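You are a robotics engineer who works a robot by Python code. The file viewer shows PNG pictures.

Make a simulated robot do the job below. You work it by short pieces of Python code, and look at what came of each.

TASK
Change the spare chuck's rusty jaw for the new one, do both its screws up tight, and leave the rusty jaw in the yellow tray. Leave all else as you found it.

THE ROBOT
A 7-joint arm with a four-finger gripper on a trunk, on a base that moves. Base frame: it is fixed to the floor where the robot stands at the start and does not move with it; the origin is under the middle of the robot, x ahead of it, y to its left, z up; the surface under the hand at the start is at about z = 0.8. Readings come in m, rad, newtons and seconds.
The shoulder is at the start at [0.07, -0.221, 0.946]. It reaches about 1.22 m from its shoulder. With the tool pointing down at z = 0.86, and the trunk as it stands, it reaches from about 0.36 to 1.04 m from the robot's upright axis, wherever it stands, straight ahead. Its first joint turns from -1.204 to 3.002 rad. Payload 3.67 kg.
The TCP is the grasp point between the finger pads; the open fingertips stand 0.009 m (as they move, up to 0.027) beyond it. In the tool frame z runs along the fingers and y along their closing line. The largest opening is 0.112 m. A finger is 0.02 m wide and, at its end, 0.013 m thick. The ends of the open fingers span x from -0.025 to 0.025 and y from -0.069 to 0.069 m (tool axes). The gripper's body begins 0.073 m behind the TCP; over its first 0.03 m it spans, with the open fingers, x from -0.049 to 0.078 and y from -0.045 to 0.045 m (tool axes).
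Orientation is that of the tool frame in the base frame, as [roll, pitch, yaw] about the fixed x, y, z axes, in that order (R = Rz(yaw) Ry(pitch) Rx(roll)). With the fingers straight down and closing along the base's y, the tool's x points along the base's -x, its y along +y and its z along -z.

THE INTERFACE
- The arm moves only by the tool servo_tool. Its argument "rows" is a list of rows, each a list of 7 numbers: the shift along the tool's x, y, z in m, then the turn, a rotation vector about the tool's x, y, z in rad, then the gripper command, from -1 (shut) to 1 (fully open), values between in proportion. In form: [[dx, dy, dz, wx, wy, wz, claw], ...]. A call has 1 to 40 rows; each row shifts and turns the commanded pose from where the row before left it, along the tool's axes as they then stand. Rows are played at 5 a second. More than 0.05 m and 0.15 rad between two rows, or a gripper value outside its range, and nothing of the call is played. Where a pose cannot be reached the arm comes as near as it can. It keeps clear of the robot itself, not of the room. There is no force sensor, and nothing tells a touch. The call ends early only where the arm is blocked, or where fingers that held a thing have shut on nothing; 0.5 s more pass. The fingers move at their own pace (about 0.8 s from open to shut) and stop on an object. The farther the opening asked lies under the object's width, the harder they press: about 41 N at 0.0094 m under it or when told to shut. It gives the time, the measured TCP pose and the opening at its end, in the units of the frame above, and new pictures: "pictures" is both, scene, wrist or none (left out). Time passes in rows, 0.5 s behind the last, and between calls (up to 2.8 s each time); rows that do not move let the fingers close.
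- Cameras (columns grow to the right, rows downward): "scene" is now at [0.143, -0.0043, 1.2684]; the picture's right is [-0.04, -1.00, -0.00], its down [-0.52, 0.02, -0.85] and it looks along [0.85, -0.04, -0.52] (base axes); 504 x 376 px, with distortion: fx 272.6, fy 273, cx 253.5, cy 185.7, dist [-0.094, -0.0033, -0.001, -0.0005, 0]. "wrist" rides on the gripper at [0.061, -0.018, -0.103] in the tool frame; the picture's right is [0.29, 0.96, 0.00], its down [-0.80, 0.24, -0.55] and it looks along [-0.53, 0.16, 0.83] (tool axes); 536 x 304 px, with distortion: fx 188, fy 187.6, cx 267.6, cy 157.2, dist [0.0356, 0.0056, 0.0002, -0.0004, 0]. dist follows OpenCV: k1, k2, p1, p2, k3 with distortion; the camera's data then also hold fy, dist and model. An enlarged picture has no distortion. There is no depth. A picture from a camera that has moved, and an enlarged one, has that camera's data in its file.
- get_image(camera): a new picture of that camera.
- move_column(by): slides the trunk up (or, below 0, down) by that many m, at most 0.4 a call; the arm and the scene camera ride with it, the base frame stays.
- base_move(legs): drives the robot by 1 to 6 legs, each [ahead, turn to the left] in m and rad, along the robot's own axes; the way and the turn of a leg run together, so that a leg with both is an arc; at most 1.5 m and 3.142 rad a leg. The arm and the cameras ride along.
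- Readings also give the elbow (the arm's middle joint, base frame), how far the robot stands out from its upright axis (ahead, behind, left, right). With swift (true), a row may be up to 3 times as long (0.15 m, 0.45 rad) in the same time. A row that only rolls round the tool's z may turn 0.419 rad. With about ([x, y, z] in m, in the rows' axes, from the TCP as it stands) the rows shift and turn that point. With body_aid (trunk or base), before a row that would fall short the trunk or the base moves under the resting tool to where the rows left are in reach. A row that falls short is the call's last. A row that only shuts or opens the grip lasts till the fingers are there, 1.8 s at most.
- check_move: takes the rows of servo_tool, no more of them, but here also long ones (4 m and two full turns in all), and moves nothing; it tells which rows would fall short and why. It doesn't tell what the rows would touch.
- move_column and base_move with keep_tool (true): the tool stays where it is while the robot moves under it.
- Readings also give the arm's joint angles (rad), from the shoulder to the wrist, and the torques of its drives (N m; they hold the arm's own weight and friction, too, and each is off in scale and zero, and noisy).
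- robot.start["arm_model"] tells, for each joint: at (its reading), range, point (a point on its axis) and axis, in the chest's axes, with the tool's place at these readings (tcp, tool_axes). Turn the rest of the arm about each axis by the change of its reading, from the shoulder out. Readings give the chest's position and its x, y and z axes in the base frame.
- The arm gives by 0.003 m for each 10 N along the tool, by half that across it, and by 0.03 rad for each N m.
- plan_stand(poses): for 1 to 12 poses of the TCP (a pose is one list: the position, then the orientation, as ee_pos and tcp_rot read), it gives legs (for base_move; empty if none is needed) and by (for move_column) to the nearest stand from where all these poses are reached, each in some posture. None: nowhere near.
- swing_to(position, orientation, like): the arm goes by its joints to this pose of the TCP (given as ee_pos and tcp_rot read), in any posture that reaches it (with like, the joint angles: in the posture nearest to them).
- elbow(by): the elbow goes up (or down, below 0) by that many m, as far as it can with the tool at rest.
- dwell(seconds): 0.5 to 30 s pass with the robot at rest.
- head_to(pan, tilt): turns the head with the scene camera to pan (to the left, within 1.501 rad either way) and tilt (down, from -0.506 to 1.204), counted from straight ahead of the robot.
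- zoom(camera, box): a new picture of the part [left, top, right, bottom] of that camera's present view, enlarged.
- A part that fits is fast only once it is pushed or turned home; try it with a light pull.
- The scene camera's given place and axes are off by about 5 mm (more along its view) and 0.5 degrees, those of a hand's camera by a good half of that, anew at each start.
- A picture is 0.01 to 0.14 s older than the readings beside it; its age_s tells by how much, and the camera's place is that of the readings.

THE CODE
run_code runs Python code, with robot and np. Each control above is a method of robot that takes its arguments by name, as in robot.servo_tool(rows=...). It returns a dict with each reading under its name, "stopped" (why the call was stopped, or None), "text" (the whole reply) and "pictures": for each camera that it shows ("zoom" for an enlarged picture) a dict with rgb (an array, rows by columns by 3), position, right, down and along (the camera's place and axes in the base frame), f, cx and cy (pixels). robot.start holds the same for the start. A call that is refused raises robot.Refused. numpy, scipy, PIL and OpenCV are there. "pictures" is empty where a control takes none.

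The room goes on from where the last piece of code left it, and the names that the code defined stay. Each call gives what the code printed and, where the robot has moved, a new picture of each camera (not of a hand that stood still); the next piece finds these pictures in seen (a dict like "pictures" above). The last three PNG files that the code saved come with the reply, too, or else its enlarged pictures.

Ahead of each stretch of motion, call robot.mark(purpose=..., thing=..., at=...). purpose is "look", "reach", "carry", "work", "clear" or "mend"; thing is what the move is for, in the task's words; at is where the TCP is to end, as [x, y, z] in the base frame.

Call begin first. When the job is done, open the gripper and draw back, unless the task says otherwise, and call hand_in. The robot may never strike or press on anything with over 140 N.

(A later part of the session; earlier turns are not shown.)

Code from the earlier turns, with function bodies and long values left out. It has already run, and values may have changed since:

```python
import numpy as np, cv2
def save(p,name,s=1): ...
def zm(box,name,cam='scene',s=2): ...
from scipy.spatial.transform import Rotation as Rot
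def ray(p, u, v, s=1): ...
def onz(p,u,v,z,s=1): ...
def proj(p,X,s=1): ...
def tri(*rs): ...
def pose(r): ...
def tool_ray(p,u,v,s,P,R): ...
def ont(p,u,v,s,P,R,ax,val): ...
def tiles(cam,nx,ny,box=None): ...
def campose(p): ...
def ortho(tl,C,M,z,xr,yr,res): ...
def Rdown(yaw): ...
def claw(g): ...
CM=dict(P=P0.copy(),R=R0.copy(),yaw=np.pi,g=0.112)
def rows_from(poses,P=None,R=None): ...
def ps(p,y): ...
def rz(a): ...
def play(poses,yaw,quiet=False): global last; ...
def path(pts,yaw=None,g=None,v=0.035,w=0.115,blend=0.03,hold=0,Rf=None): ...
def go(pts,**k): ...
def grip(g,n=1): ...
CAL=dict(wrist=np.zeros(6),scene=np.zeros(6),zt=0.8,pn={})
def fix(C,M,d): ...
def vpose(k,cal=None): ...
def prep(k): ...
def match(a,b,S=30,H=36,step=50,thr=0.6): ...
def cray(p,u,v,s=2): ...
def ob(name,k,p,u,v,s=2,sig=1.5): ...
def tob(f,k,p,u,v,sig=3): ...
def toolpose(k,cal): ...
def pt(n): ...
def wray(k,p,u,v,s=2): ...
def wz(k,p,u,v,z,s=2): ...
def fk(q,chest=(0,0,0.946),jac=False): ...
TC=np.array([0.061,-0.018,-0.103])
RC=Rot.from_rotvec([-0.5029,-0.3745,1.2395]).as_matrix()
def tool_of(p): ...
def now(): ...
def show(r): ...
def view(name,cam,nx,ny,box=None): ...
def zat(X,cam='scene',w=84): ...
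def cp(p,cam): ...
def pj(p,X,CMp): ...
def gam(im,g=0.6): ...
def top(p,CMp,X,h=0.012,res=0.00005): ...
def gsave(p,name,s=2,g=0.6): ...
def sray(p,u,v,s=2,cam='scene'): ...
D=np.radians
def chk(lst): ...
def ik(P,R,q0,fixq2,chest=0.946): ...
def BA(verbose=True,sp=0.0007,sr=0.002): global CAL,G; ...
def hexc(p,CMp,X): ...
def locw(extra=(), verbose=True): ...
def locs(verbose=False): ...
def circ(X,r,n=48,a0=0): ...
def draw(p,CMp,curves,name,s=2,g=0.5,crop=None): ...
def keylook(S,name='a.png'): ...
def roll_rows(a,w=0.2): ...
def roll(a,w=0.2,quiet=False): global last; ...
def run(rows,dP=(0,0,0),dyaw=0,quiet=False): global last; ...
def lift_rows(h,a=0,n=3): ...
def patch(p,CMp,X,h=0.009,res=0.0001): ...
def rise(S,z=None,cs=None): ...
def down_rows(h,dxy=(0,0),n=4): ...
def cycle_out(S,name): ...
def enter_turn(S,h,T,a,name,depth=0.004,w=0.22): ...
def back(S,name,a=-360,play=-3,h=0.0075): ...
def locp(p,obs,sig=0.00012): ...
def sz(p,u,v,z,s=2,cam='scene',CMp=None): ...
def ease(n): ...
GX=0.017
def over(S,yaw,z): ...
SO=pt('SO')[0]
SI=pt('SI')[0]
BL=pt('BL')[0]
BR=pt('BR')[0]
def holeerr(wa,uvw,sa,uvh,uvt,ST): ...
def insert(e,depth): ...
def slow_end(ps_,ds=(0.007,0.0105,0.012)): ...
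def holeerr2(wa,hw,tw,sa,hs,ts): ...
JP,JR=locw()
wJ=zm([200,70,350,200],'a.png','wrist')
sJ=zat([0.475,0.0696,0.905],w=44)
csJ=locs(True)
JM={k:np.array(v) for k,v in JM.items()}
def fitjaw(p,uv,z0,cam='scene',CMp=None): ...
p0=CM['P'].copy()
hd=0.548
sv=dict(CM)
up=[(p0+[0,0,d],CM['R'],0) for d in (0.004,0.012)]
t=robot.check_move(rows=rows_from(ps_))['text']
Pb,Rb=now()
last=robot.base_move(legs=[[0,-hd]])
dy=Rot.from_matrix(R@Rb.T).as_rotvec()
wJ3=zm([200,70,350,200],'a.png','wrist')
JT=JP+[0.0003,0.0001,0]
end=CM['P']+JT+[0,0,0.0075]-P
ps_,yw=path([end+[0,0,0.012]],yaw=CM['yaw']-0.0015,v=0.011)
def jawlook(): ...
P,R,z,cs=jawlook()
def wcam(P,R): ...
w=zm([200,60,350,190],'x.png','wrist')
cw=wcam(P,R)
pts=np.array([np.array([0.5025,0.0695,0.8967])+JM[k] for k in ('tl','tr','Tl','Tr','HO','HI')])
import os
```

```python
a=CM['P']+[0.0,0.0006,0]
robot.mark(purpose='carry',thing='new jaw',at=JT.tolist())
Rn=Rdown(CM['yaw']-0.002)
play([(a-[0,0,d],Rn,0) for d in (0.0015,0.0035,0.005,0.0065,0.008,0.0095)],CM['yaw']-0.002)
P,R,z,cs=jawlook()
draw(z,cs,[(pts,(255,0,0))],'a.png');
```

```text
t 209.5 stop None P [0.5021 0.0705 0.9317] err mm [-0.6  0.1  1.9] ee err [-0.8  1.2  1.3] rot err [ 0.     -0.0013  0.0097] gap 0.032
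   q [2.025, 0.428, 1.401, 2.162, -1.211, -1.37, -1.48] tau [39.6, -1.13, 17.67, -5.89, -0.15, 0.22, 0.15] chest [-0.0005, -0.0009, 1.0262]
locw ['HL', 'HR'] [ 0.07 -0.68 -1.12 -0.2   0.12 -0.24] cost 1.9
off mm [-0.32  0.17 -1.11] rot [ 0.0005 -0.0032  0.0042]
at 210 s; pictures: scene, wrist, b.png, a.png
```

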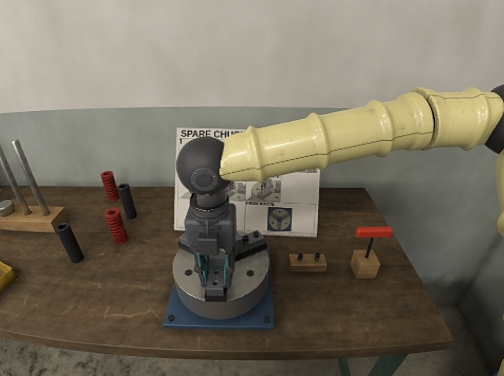

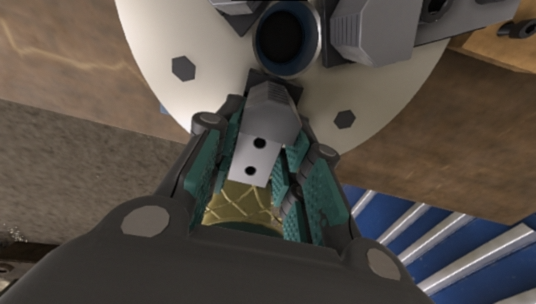

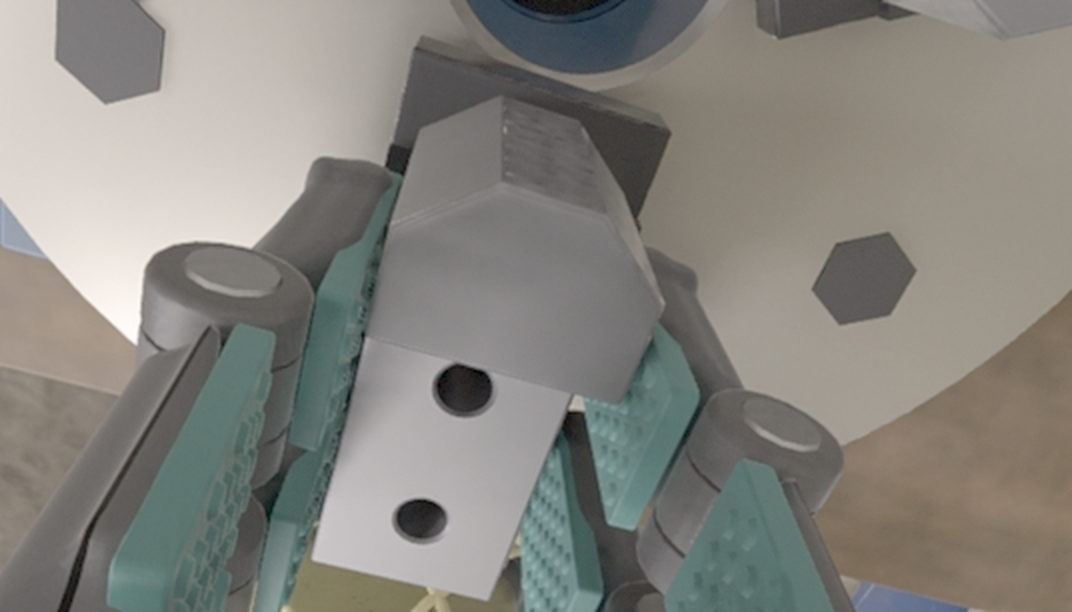

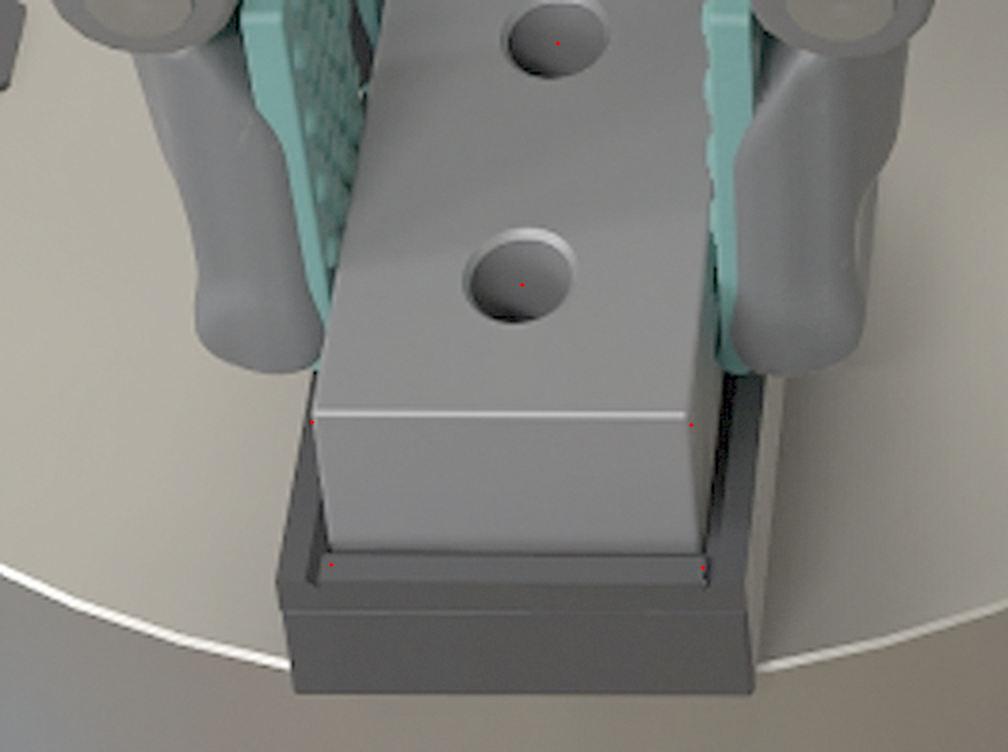

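```python
def jawtri(P,R,w,z,cs,l):
    cw=wcam(P,R)
    for n,a,b in l: print(n,tri((cw[0],cw[1]@cray(w,*a)),(cs[0],cs[1]@cray(z,*b)))[0])
print('rusty');jawtri(JP,JR,wJ,sJ,csJ,[('HO',(421,472),(514,275)),('HI',(463,343),(549,35)),('Tl',(314,510),(306,412)),('Tr',(488,551),(684,415))])
print('new');jawtri(P,R,w,z,cs,[('HO',(420,521),(520,275)),('HI',(464,390),(556,35)),('Tl',(313,561),(313,412)),('Tr',(489,600),(689,414))])
print(SO,SI)
```

```text
rusty
HO [0.4764 0.0696 0.9164]
HI [0.5023 0.0696 0.9164]
Tl [0.4627 0.0853 0.9161]
Tr [0.4625 0.0536 0.9162]
new
HO [0.4769 0.0699 0.9164]
HI [0.5028 0.0698 0.9163]
Tl [0.463  0.0854 0.9163]
Tr [0.4632 0.0539 0.9161]
[0.4765 0.0693 0.9241] [0.5024 0.0694 0.9242]
at 210 s; pictures: none, as the robot has not moved
```

```python
go([CM['P']+[-0.0005,-0.0004,0.0007]],v=0.0006)
P,R,z,cs=jawlook();draw(z,cs,[(pts,(255,0,0))],'a.png');os.remove('b.png')
```

```text
t 210.1 stop None P [0.5022 0.0704 0.9317] err mm [-0.1  0.4  1.2] ee err [-0.3  1.5  0.7] rot err [ 0.0001 -0.0009  0.0093] gap 0.032
   q [2.025, 0.428, 1.401, 2.162, -1.211, -1.37, -1.48] tau [39.32, -0.28, 17.9, -7.98, -0.17, -0.12, 0.08] chest [-0.0004, -0.0008, 1.0261]
locw ['HL', 'HR'] [-0.01 -0.63 -1.1  -0.13  0.13 -0.05] cost 1.8
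off mm [-0.35  0.15 -1.07] rot [ 0.0007 -0.0028  0.004 ]
at 210 s; pictures: scene, wrist, a.png
```

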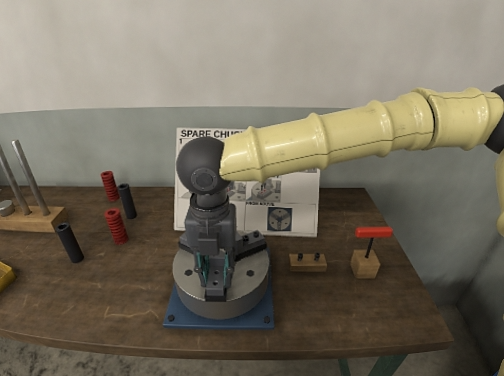

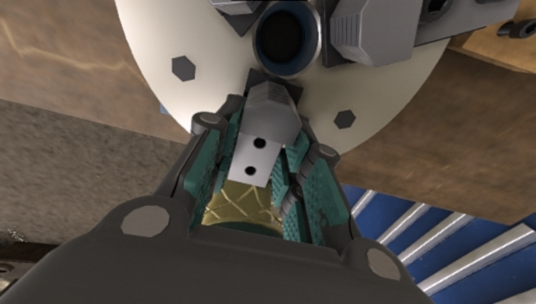

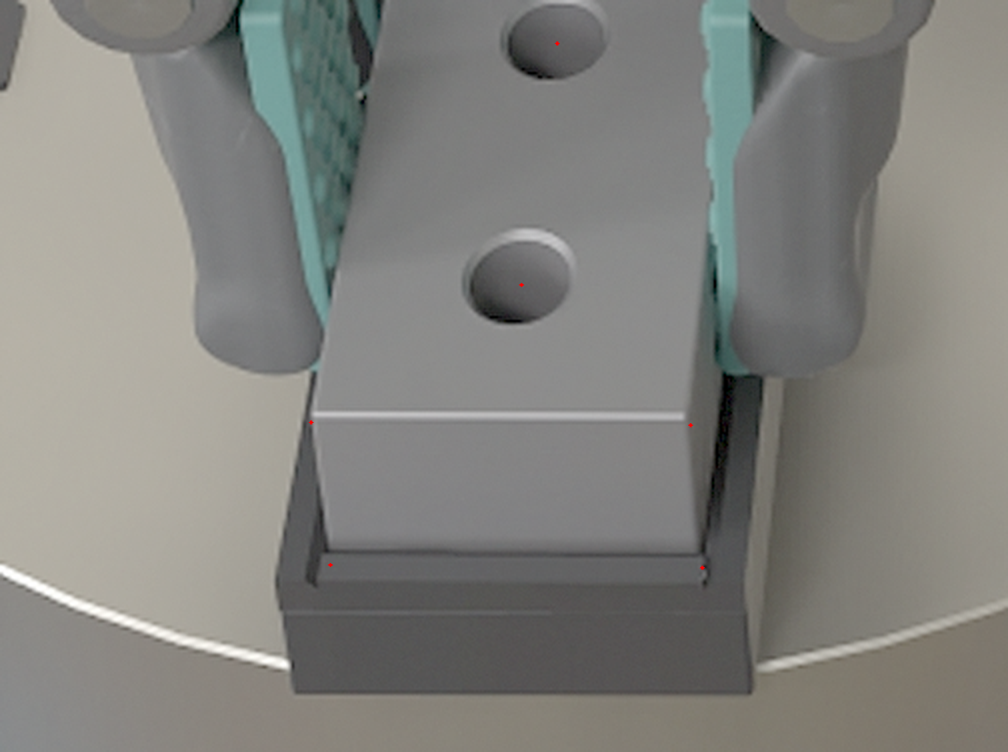

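```python
go([CM['P']+[-0.0008,-0.0004,0.0003]],v=0.0005,hold=1)
P,R,z,cs=jawlook();draw(z,cs,[(pts,(255,0,0))],'a.png');os.remove('b.png')
```

```text
t 210.8 stop None P [0.5017 0.0698 0.9299] err mm [ 0.3  0.2 -0.9] ee err [ 0.9  0.8 -0.4] rot err [ 0.0003 -0.001   0.0077] gap 0.032
   q [2.026, 0.428, 1.401, 2.164, -1.211, -1.368, -1.478] tau [39.88, 0.14, 18.16, -4.75, 0.09, 0.02, 0.21] chest [-0.0004, -0.0008, 1.0262]
locw ['HL', 'HR'] [-0.27 -0.29  0.54 -0.04 -0.01  0.31] cost 0.5
off mm [-1.03 -0.19 -1.23] rot [ 0.001  -0.003   0.0027]
at 211 s; pictures: scene, wrist, a.png
```

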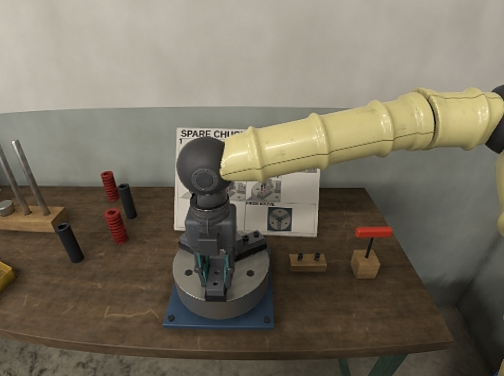

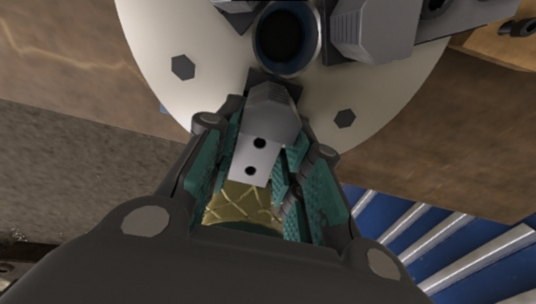

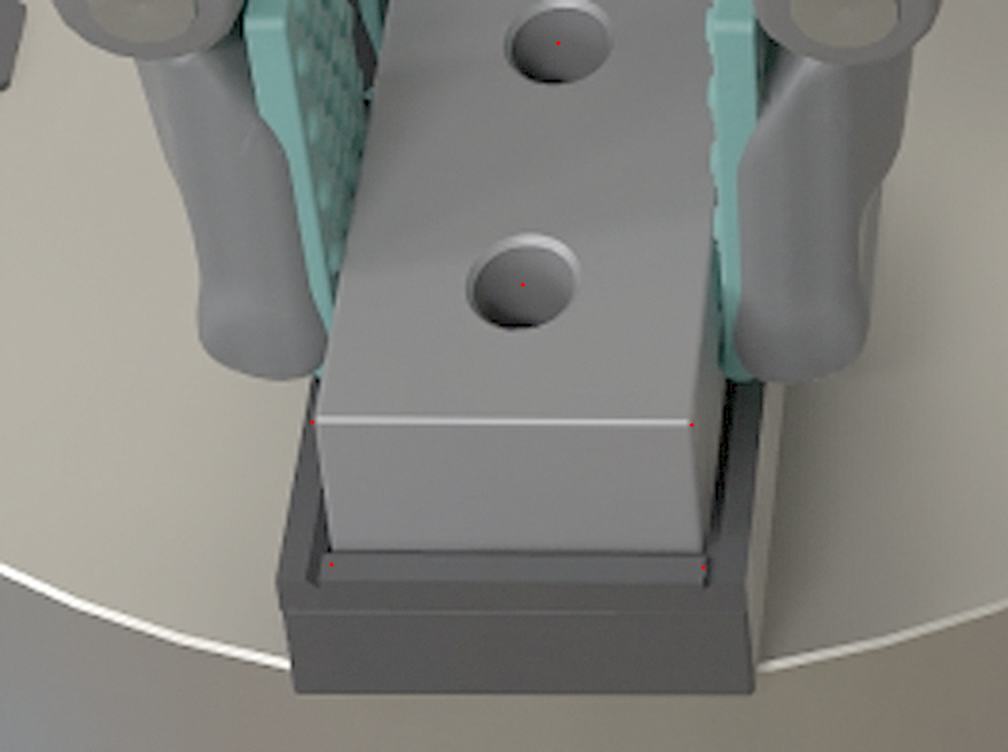

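```python
p0=CM['P'].copy()
robot.mark(purpose='clear',thing='new jaw',at=(p0+[0,0,0.045]).tolist())
play([(p0,CM['R'],0.044)]+[(p0+[0,0,d],CM['R'],0.044) for d in (0.005,0.017,0.032,0.045)],CM['yaw'],quiet=True)
cs=locs();z=zat([0.475,0.0696,0.905],w=44);draw(z,cs,[(pts,(255,0,0))],'c.png',s=1.3)
NI2='inner screw of the new jaw';NO2='outer screw of the new jaw'
def to_block(B,yaw,name,via):
    end=over(B,yaw,0.873+0.012)
    robot.mark(purpose='reach',thing=name,at=over(B,yaw,0.857).tolist())
    ps_,yw=path([via,end+[-0.025,0.02,0.06],end],yaw=yaw,blend=0.04,v=0.03,g=0.023)
    ps_=slow_end(ps_);print(np.array([p+R_@[0,0,0.0265] for p,R_,g in ps_])[:9])
    play(ps_,yw)
    wa=zat(B+[0,0,0.019],'wrist',w=88);gsave(wa,'a.png')
    sa=zat(B+[0,0,0.019],w=40);gsave(sa,'b.png');return wa,sa
wa,sa=to_block(BL,D(346),NI2,CM['P']+[0.0,-0.05,0.008])
```

```text
[[ 0.5014  0.0511  0.9523]
 [ 0.5045  0.0255  0.9543]
 [ 0.5179 -0.0023  0.9495]
 [ 0.5373 -0.0295  0.9405]
 [ 0.5576 -0.0572  0.931 ]
 [ 0.5771 -0.0828  0.9186]
 [ 0.5925 -0.0999  0.8976]
 [ 0.6025 -0.1082  0.875 ]
 [ 0.6093 -0.1137  0.8585]]
t 215.0 stop None P [ 0.6096 -0.1133  0.8724] err mm [ 0.3  0.4 -0.6] ee err [ 1.5  1.2 -0.7] rot err [-0.0021  0.0018  0.0077] gap 0.0247
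   q [1.953, 0.771, 1.267, 2.121, -1.354, -1.407, -1.613] tau [38.3, -6.23, 18.77, -3.01, -0.13, -0.06, 0.18] chest [-0.0007, -0.0004, 1.0279]
at 215 s; pictures: scene, wrist, c.png, a.png, b.png
```

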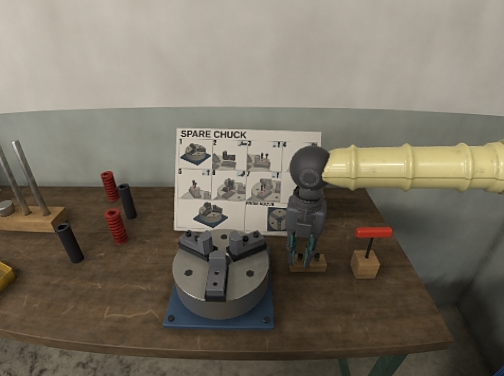

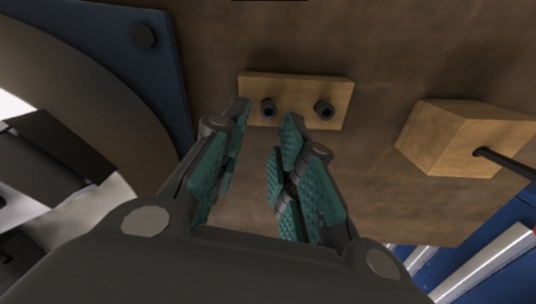

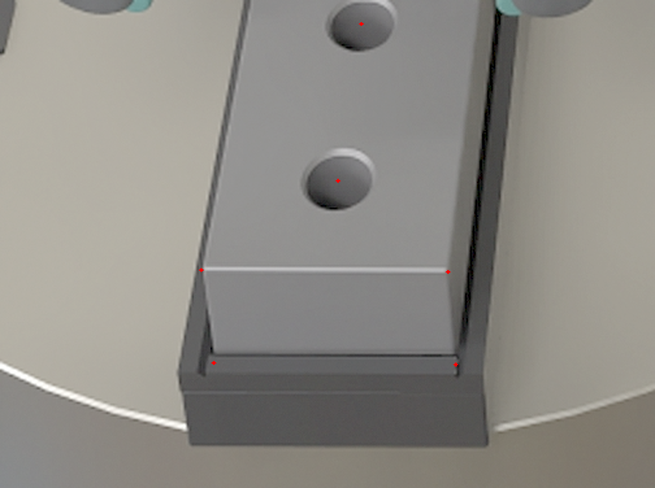

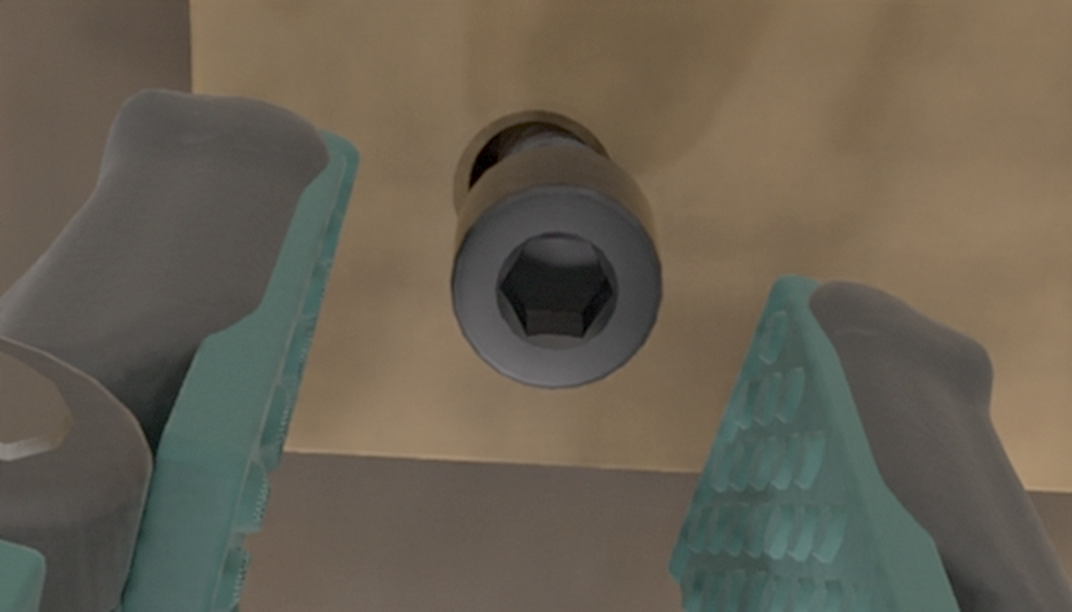

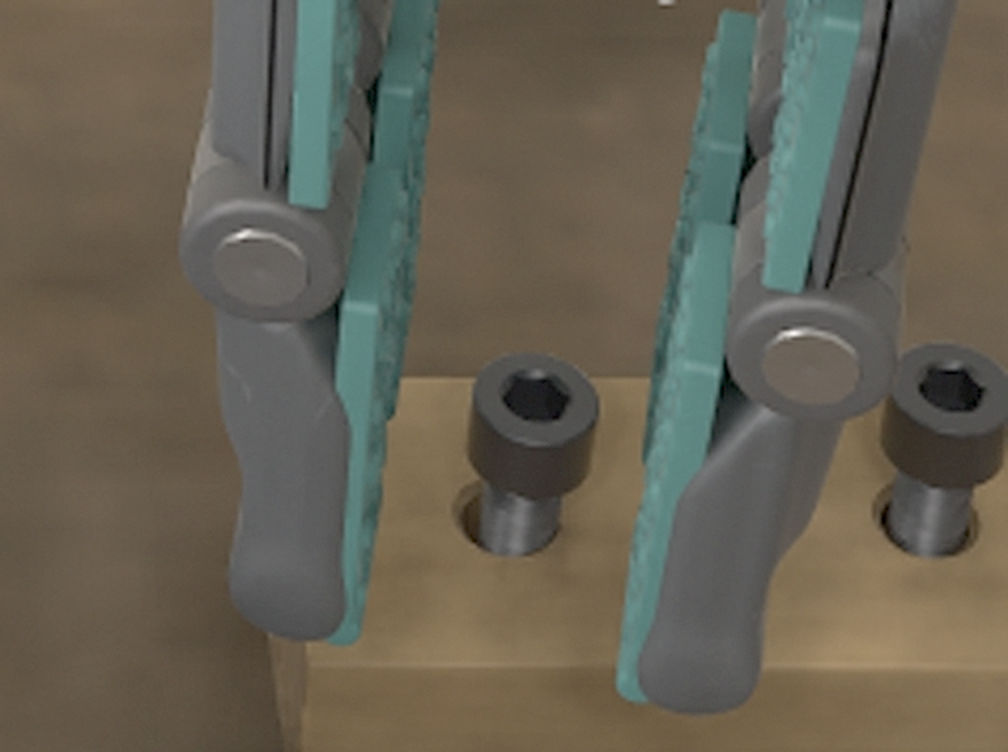

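```python
def take(wa,uw,sa,us):
    H,d=tri(sray(sa,*us),sray(wa,*uw,cam='wrist'));Pn,Rn=now();print('head',H,d,Rn.T@(H-Pn))
    end=CM['P']+H-(Pn+Rn@[GX,0,0.017])
    ps_,yw=path([end],g=0.019,v=0.005)
    play(ps_+[(end,CM['R'],0.015),(end,CM['R'],0.0)],yw)
    assert abs(last['finger_gap']-0.013)<0.001
    Pn,Rn=now();st=Rn.T@(H-Pn)+[0,0,0.0322];st[1]=0;return st
def to_jaw(S,yaw,ST,name):
    Hh=np.array([S[0],S[1],0.9164]);end=Hh+[0,0,0.007+0.012]-Rdown(yaw)@ST
    robot.mark(purpose='carry',thing=name,at=over(S,yaw,0.946).tolist())
    p0=CM['P'].copy();sv=dict(CM);up=[(p0+[0,0,d],CM['R'],0) for d in (0.004,0.012,0.024)];CM['P']=up[-1][0]
    ps_,yw=path([p0+[-0.02,0.01,0.105],end+[-0.005,-0.07,0.014],end+[0,-0.005,0.012],end],yaw=yaw,blend=0.04,v=0.028);CM.update(sv)
    ps_=up+slow_end(ps_);print(np.array([p+R_@ST for p,R_,g in ps_])[3:-3])
    play(ps_,yw)
    wa=zat(Hh+[0,0,0.004],'wrist',w=88);gsave(wa,'a.png')
    sa=zat(Hh+[0,0,0.012],w=40);gsave(sa,'b.png');return wa,sa
ST=take(wa,(557,290),sa,(536,398));print(ST)
wa,sa=to_jaw(SI,D(370),ST,NI2)
```

```text
head [ 0.6264 -0.1192  0.8383] [0.00028551365049177404, 0.0002855136504917111] [0.0177 0.0017 0.0341]
t 216.9 stop None P [ 0.6115 -0.1151  0.857 ] err mm [1.8 0.5 1.1] ee err [0.3 0.8 0.5] rot err [-0.      0.0022  0.007 ] gap 0.0126
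   q [1.941, 0.773, 1.248, 2.122, -1.374, -1.386, -1.614] tau [39.12, -6.72, 18.0, -3.05, -0.14, -0.06, 0.07] chest [-0.0008, -0.0003, 1.0279]
[0.0155 0.     0.0509]
[[ 0.6218 -0.1176  0.8409]
 [ 0.6165 -0.1144  0.8629]
 [ 0.6069 -0.1077  0.8923]
 [ 0.5871 -0.09    0.9152]
 [ 0.5628 -0.0661  0.9255]
 [ 0.5381 -0.0419  0.9346]
 [ 0.5144 -0.0167  0.9432]
 [ 0.5006  0.0157  0.9482]
 [ 0.5011  0.0461  0.9475]
 [ 0.5023  0.0652  0.9431]
 [ 0.5024  0.0694  0.9354]]
t 220.8 stop None P [0.4875 0.0676 0.9751] err mm [0.4 0.9 0.8] ee err [ 0.9  0.2 -0. ] rot err [-0.0044  0.0032  0.0024] gap 0.0126
   q [2.063, 0.44, 1.464, 2.164, -1.136, -1.422, -1.653] tau [38.72, -1.64, 15.43, -6.71, -0.19, 0.01, -0.05] chest [-0.0008, -0.0002, 1.0278]
at 221 s; pictures: scene, wrist, a.png, b.png
```

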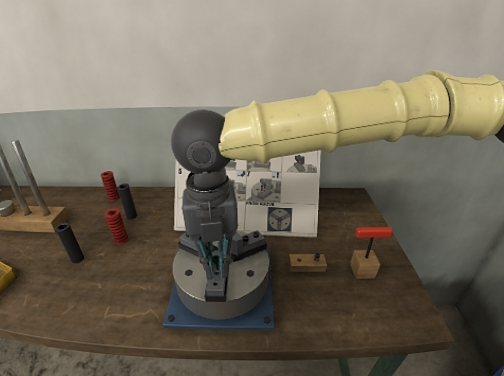

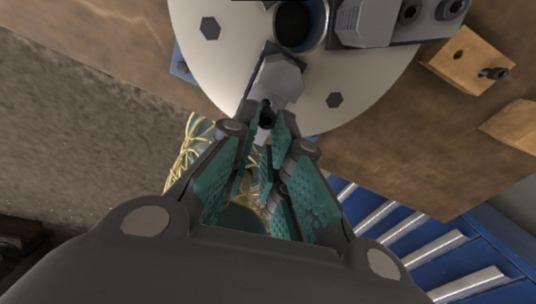

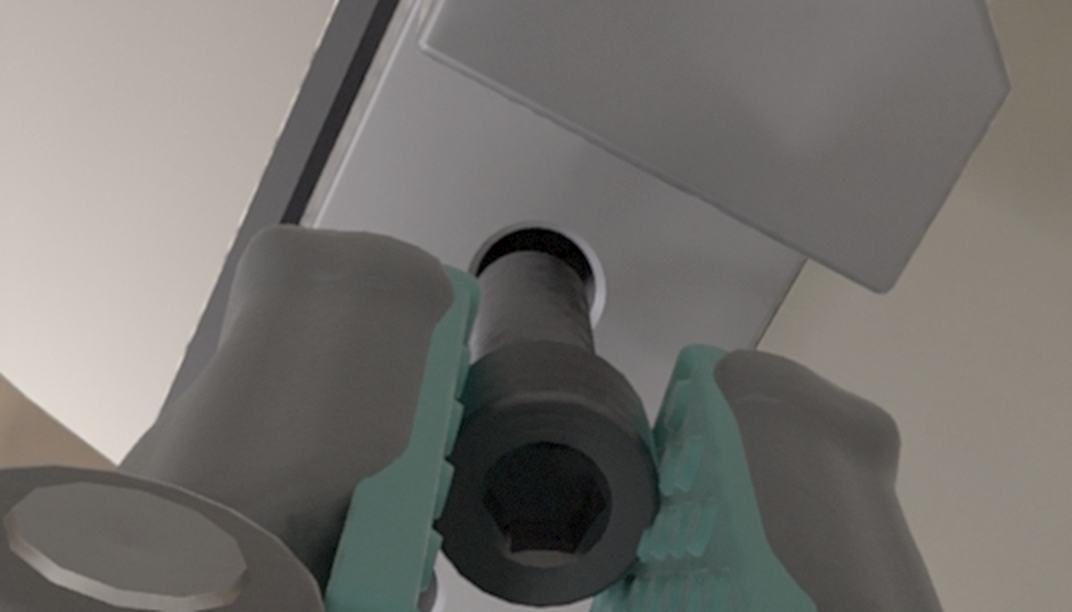

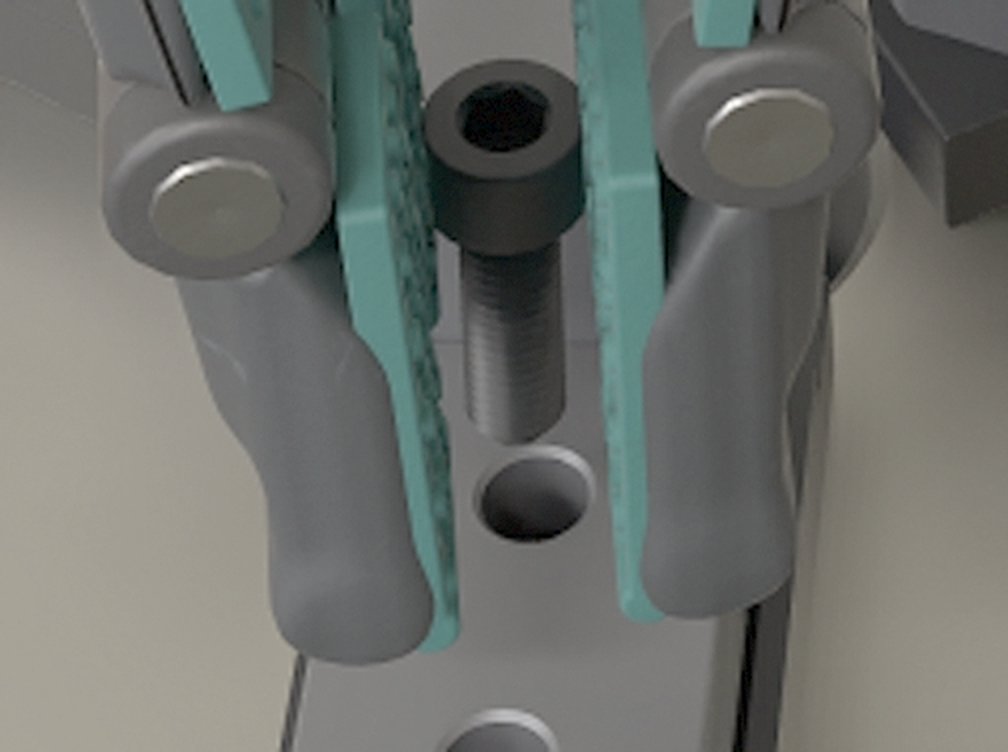

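```python
def screwgeo(wa,hw,tw,kw,sa,hs,ts,ks):
    f=lambda a,b:tri(sray(sa,*a),sray(wa,*b,cam='wrist'))
    (H,d0),(T,d1),(K,d2)=f(hs,hw),f(ts,tw),f(ks,kw);Pn,Rn=now()
    print('hole',H,'hole-tip',(H-T)*1e3,'head-tip',(K-T)*1e3,'tip in tool',Rn.T@(T-Pn),d0[0],d1[0],d2[0]);return H-T,(K-T)/np.linalg.norm(K-T),T-Pn
e,ax,arm=screwgeo(wa,(537,291),(533,307),(547,504),sa,(534,493),(516,402),(503,117))
```

```text
hole [0.5024 0.0697 0.9159] hole-tip [-1.4968 -1.0305 -8.9896] head-tip [-0.068  -1.1411 32.3411] tip in tool [ 0.0169 -0.0004  0.0501] 0.0003285475661600582 0.0003188772692800846 0.0003245760754771546
at 221 s; pictures: none, as the robot has not moved
```

```python
def line_up(e,ax,arm,gapz=0.0025):
    Q=Rot.from_rotvec(np.cross(ax,[0,0,1])).as_matrix()
    Rn=Q@CM['R'];end=CM['P']+arm-Q@arm+e+[0,0,gapz]
    return go([end],v=0.002,Rf=Rot.from_matrix(Rdown(CM['yaw']).T@Rn).as_rotvec())
line_up(e,ax,arm)
Hh=np.array([SI[0],SI[1],0.9164])
wa=zat(Hh+[0,0,0.004],'wrist',w=88);gsave(wa,'a.png')
sa=zat(Hh+[0,0,0.012],w=40);gsave(sa,'b.png')
```

```text
t 221.7 stop None P [0.4863 0.0668 0.9674] err mm [ 0.6 -0.6 -0.6] ee err [ 2.   1.  -0.3] rot err [0.0069 0.0036 0.0042] gap 0.0126
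   q [2.066, 0.424, 1.449, 2.162, -1.138, -1.429, -1.646] tau [37.14, -0.08, 16.68, -6.27, -0.15, -0.3, 0.26] chest [-0.0008, -0.0002, 1.0278]
at 222 s; pictures: scene, wrist, a.png, b.png
```

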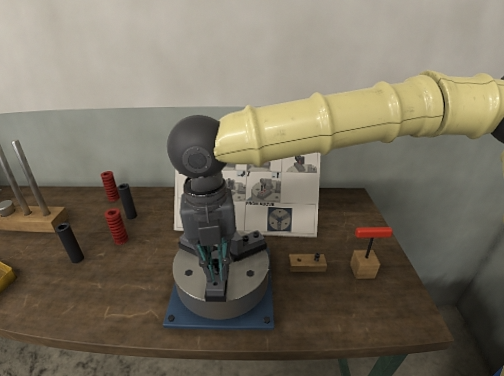

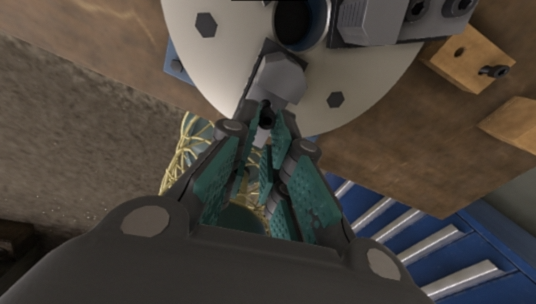

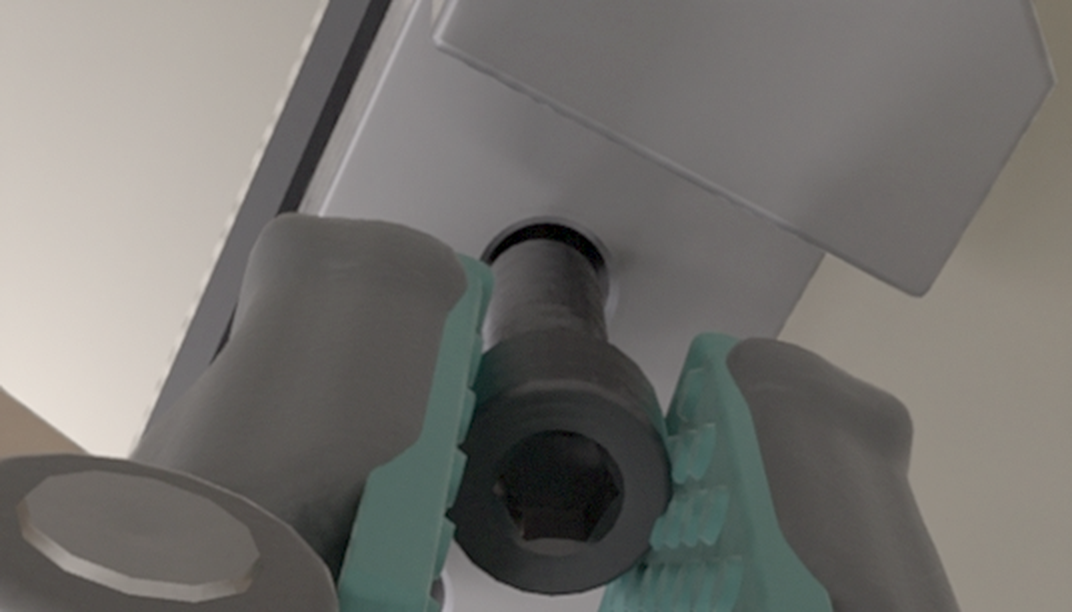

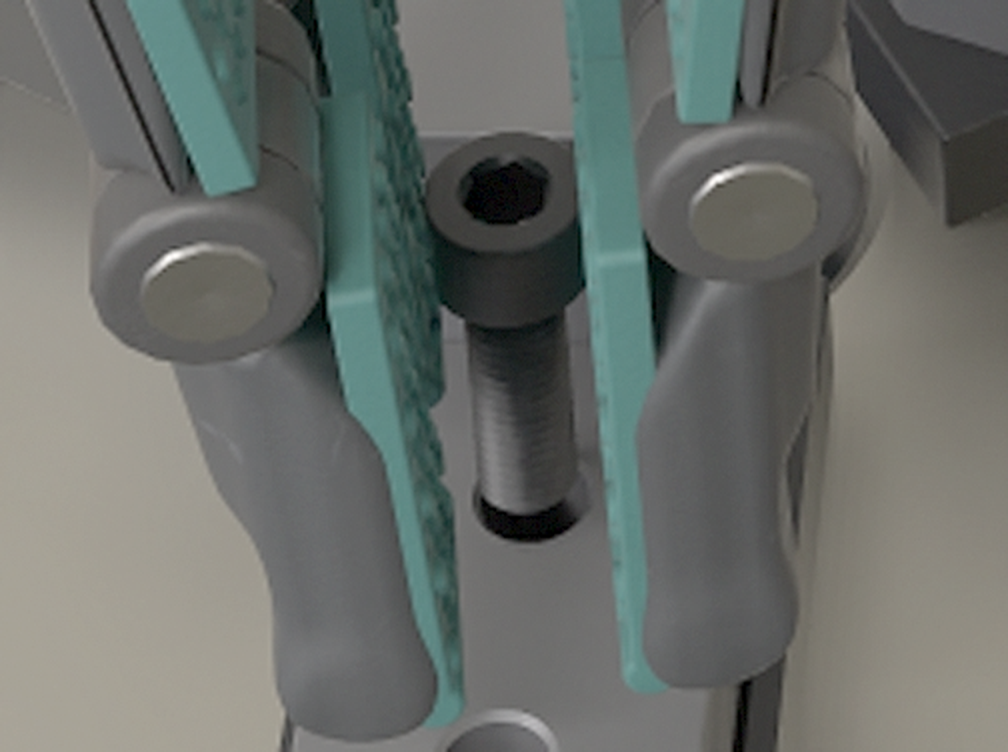

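```python
e,ax,arm=screwgeo(wa,(547,288),(546,295),(560,492),sa,(533,493),(529,474),(504,191))
def slide_in(e,depth=0.0198):
    a=CM['P']+[e[0],e[1],0];h=-e[2]
    return play([(a-[0,0,z],CM['R'],CM['g']) for z in [h/2,h+0.001,h+0.004,h+0.009,h+0.014,h+0.0175,h+depth]],CM['yaw'])
slide_in(e)
print(rise(SI));P,R=locw()
sa=zat(Hh+[0,0,0.012],w=40);draw(sa,locs(),[(circ(SI+[0,0,0.0048],0.0065,16),(0,255,0))],'b.png',s=1.5);
```

```text
hole [0.5026 0.0693 0.916 ] hole-tip [-0.1561 -0.1986 -2.0749] head-tip [ 0.0887 -0.2246 32.4095] tip in tool [ 0.0172 -0.001   0.0491] 0.00019835907194602228 0.0002066248156436835 0.00028255644850216954
t 223.4 stop None P [0.486  0.0682 0.9457] err mm [ 0.5  1.  -0.4] ee err [ 0.2  2.  -0.1] rot err [0.0039 0.     0.0032] gap 0.0126
   q [2.044, 0.421, 1.428, 2.18, -1.175, -1.408, -1.628] tau [38.06, -1.43, 17.28, -4.63, 0.79, -0.16, 0.19] chest [0.0002, 0.0, 1.0269]
(np.float64(5.8), np.float64(0.56))
locw ['HL', 'HR'] [-1.13 -0.97  0.04 -0.32  0.31  0.14] cost 2.4
at 223 s; pictures: scene, wrist, b.png
```

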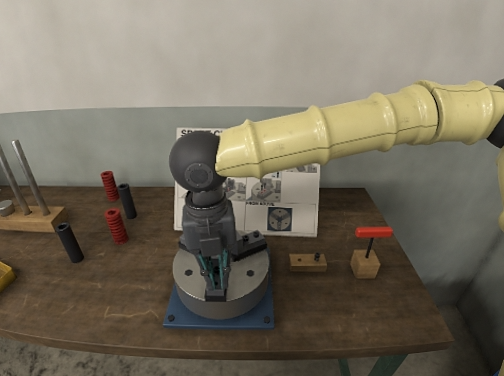

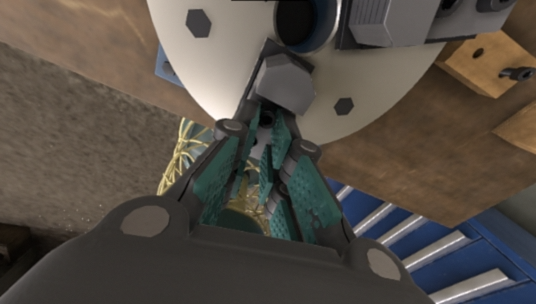

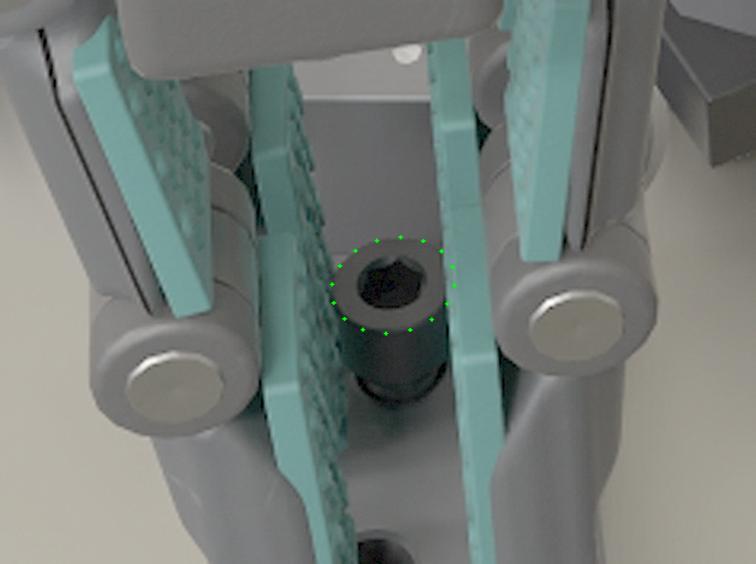

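```python
def release_up(name,h=0.034):
    p0=CM['P'].copy();robot.mark(purpose='clear',thing=name,at=(p0+[0,0,h]).tolist())
    play([(p0,CM['R'],0.022)]+[(p0+[0,0,d*h],CM['R'],0.023) for d in (0.12,0.4,0.72,1)],CM['yaw'],quiet=True)
release_up(NI2)
cs=locs();z=zat([0.485,0.0696,0.912],w=52);draw(z,cs,[(pts,(255,0,0)),(circ(SI+[0,0,0.0048],0.0065,16),(0,255,0))],'c.png',s=1.5);print(rise(SI,z,cs))
def to_block(B,yaw,name,via):
    end=over(B,yaw,0.873+0.012)
    robot.mark(purpose='reach',thing=name,at=over(B,yaw,0.857).tolist())
    ps_,yw=path([via,end+[-0.025,0.03,0.06],end],yaw=yaw,blend=0.04,v=0.03,g=0.023,Rf=(0,0,0))
    play(slow_end(ps_),yw)
    wa=zat(B+[0,0,0.019],'wrist',w=88);gsave(wa,'a.png')
    sa=zat(B+[0,0,0.019],w=40);gsave(sa,'b.png');return wa,sa
wa,sa=to_block(BR,D(342),NO2,CM['P']+[0.0,-0.05,0.004])
```

```text
(np.float64(5.1), np.float64(0.9))
t 228.2 stop None P [ 0.6115 -0.1571  0.87  ] err mm [ 1.5 -0.7 -3. ] ee err [ 1.1  1.8 -2.2] rot err [0.002  0.001  0.0062] gap 0.0215
   q [1.972, 0.855, 1.241, 2.133, -1.36, -1.414, -1.614] tau [37.32, -7.92, 18.29, -2.47, -0.15, 0.1, 0.23] chest [0.0016, -0.0004, 1.027]
at 228 s; pictures: scene, wrist, c.png, a.png, b.png
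```

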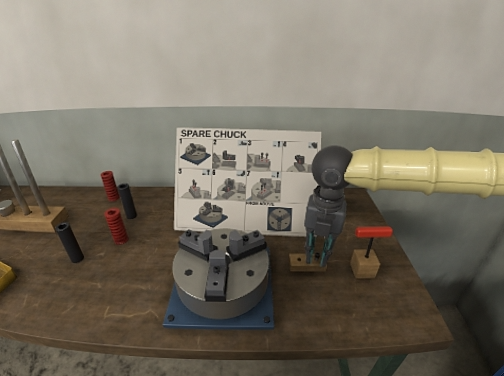

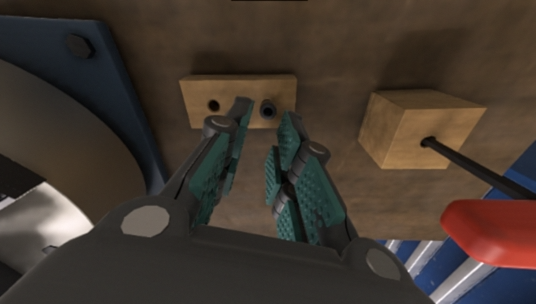

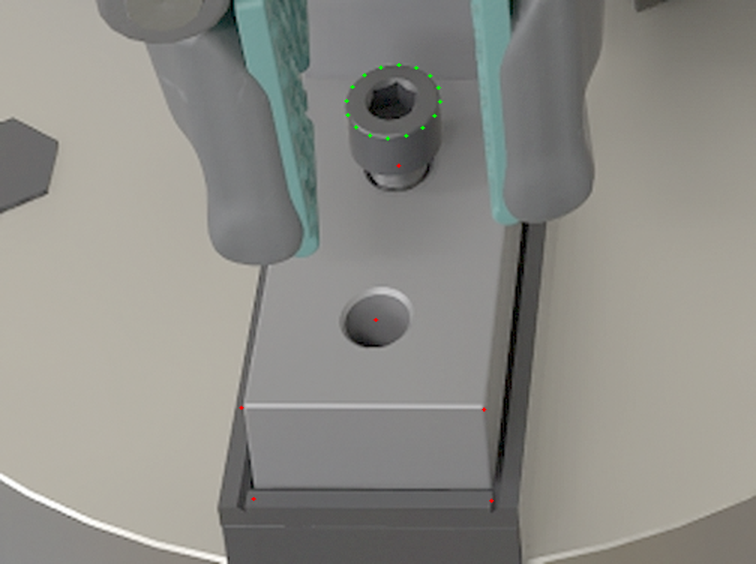

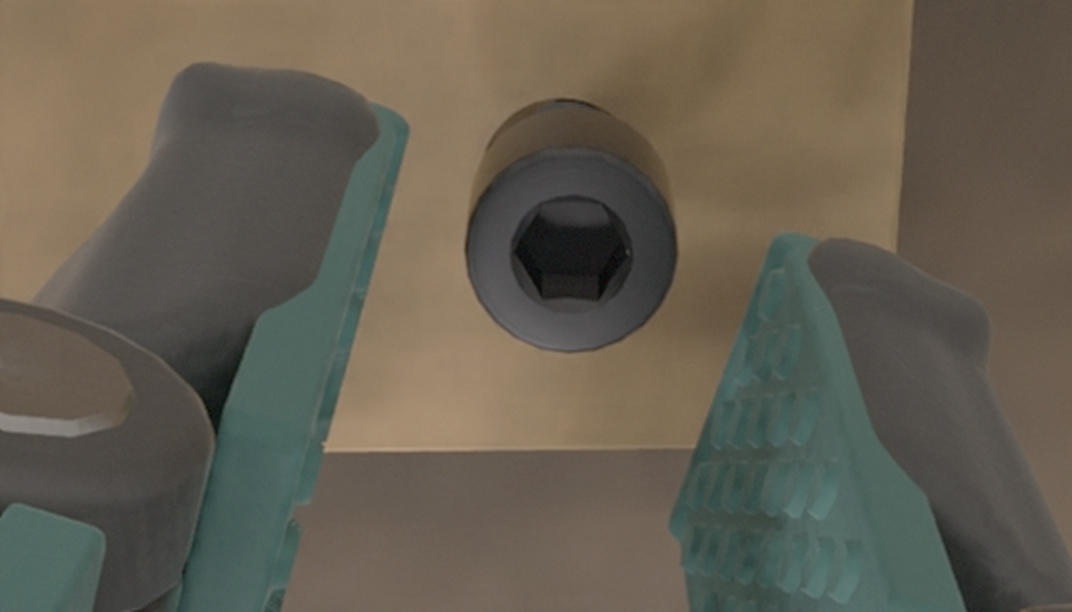

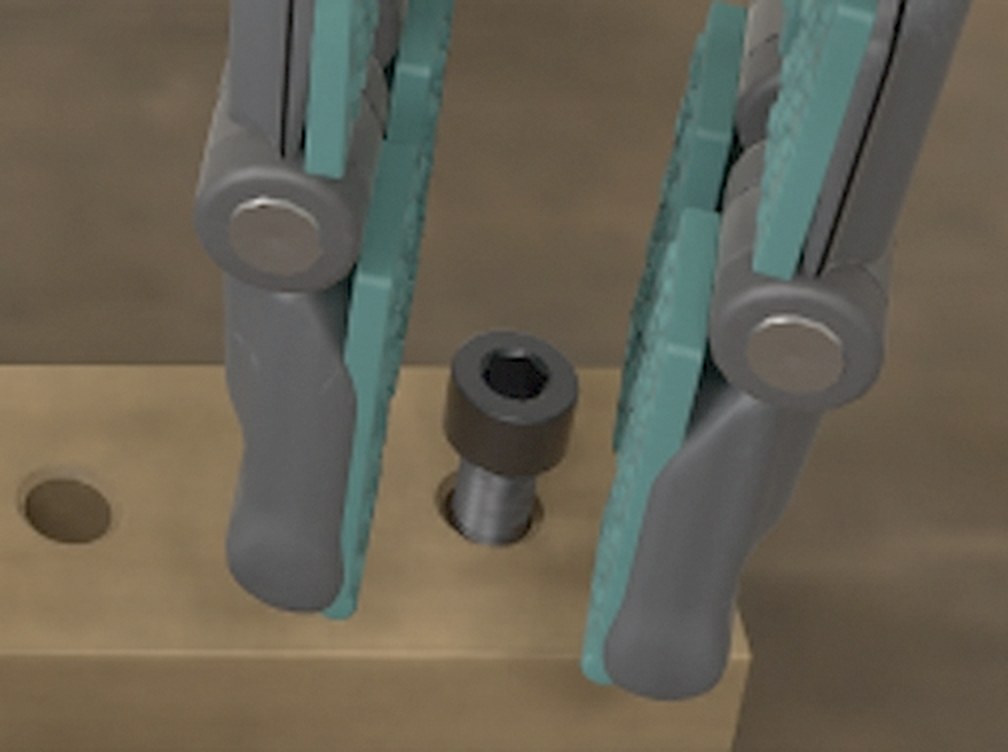

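```python
ST=take(wa,(572,253),sa,(515,376));print(ST)
wa,sa=to_jaw(SO,D(371),ST,NO2)
```

```text
head [ 0.6287 -0.1631  0.8376] [8.950649179945522e-05, 8.950649179936941e-05] [0.0182 0.0006 0.0323]
t 230.0 stop None P [ 0.6123 -0.1554  0.8569] err mm [ 1.3  1.9 -0.8] ee err [ 1.2  2.5 -1.7] rot err [ 0.0052 -0.0009  0.0081] gap 0.0127
   q [1.96, 0.852, 1.225, 2.136, -1.381, -1.393, -1.611] tau [36.97, -8.07, 17.76, -1.42, -0.18, 0.06, 0.17] chest [0.0016, -0.0004, 1.027]
[0.018  0.     0.0514]
[[ 0.6254 -0.1612  0.8414]
 [ 0.6204 -0.1581  0.8622]
 [ 0.6121 -0.1521  0.8901]
 [ 0.5947 -0.1355  0.9126]
 [ 0.5727 -0.1119  0.9213]
 [ 0.5503 -0.0875  0.9276]
 [ 0.5279 -0.0632  0.9338]
 [ 0.5054 -0.0389  0.9401]
 [ 0.4848 -0.0129  0.9458]
 [ 0.4743  0.0189  0.9485]
 [ 0.4754  0.0477  0.9474]
 [ 0.4765  0.0655  0.9428]
 [ 0.4765  0.0693  0.9354]]
t 234.1 stop None P [0.4576 0.0659 0.9748] err mm [-1.3  0.   0. ] ee err [0.4 0.7 0.5] rot err [-0.0036  0.0023  0.0038] gap 0.0127
   q [2.091, 0.438, 1.468, 2.218, -1.114, -1.396, -1.621] tau [36.61, 0.38, 15.65, -6.55, -0.45, 0.03, 0.18] chest [0.0015, -0.0002, 1.0266]
at 234 s; pictures: scene, wrist, a.png, b.png
```

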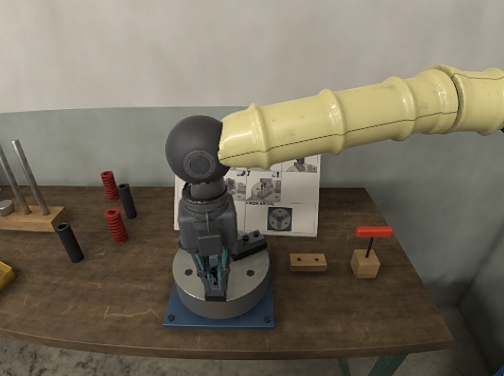

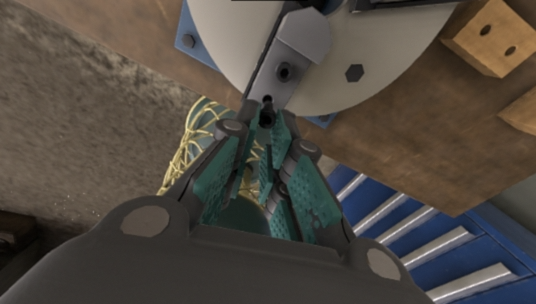

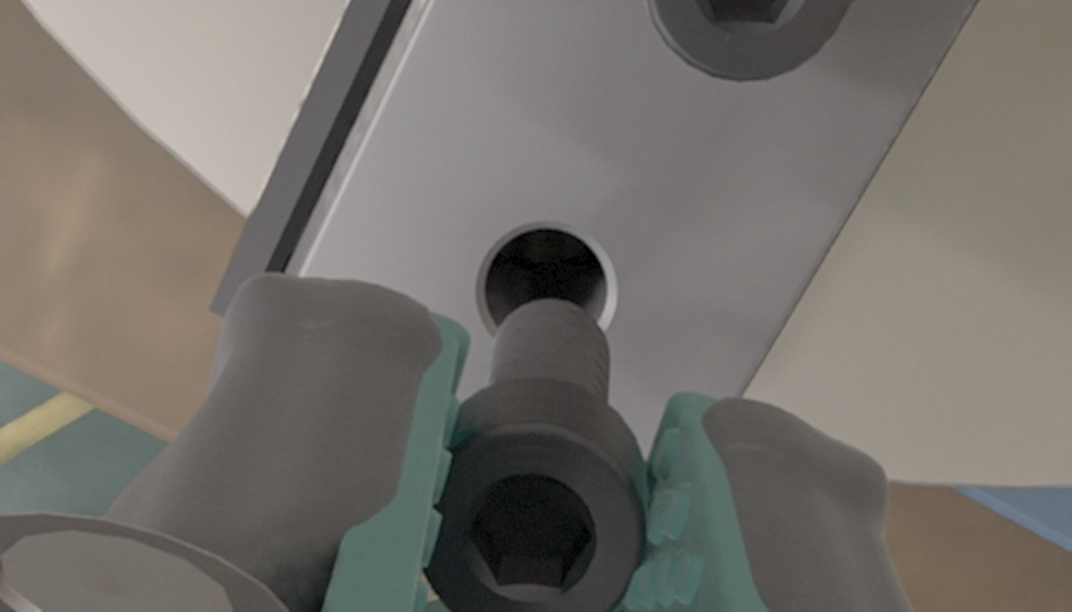

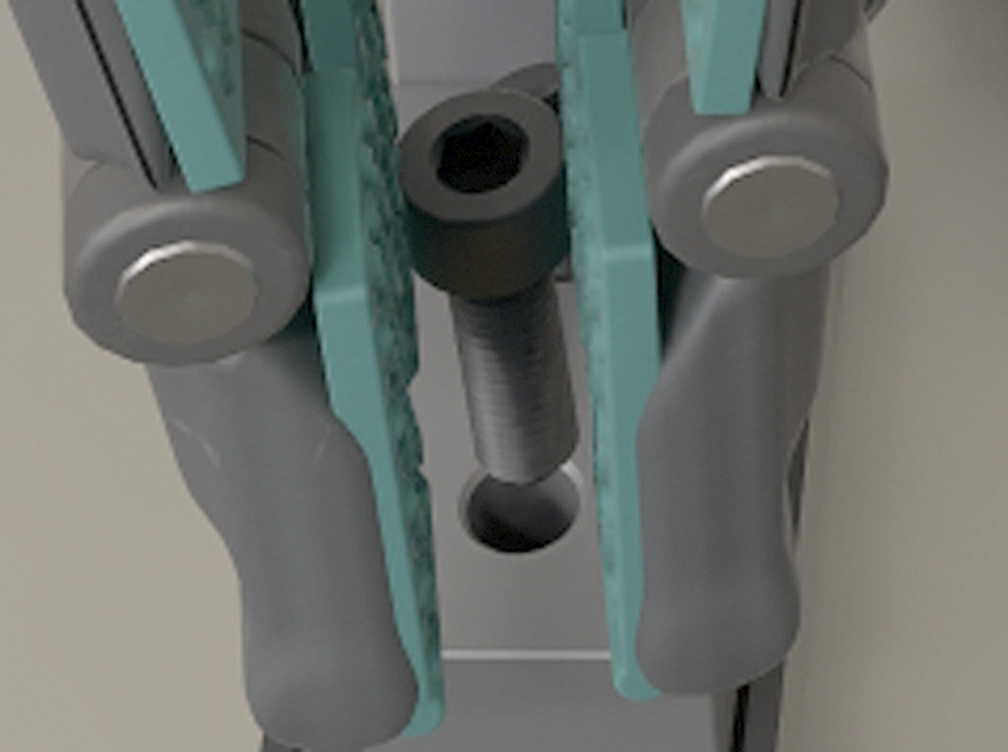

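```python
e,ax,arm=screwgeo(wa,(547,291),(552,355),(533,536),sa,(520,502),(527,441),(482,153))
line_up(e,ax,arm)
Hh=np.array([SO[0],SO[1],0.9164])
wa=zat(Hh+[0,0,0.004],'wrist',w=88);gsave(wa,'a.png')
sa=zat(Hh+[0,0,0.012],w=40);gsave(sa,'b.png')
```

```text
hole [0.4763 0.0693 0.9161] hole-tip [ 1.3193  1.1882 -8.7518] head-tip [-0.224   1.1849 32.3944] tip in tool [0.0176 0.0011 0.0499] 0.00023809518551988506 0.00012889792079714323 6.249012464750437e-05
t 235.2 stop None P [0.4594 0.0656 0.967 ] err mm [-1.2  0.3 -1.5] ee err [ 0.2  0.3 -0.1] rot err [-0.0038 -0.0046  0.0033] gap 0.0127
   q [2.079, 0.456, 1.464, 2.231, -1.134, -1.363, -1.623] tau [37.58, -1.69, 16.09, -6.97, -0.08, 0.07, 0.18] chest [0.0016, -0.0004, 1.0265]
at 235 s; pictures: scene, wrist, a.png, b.png
```

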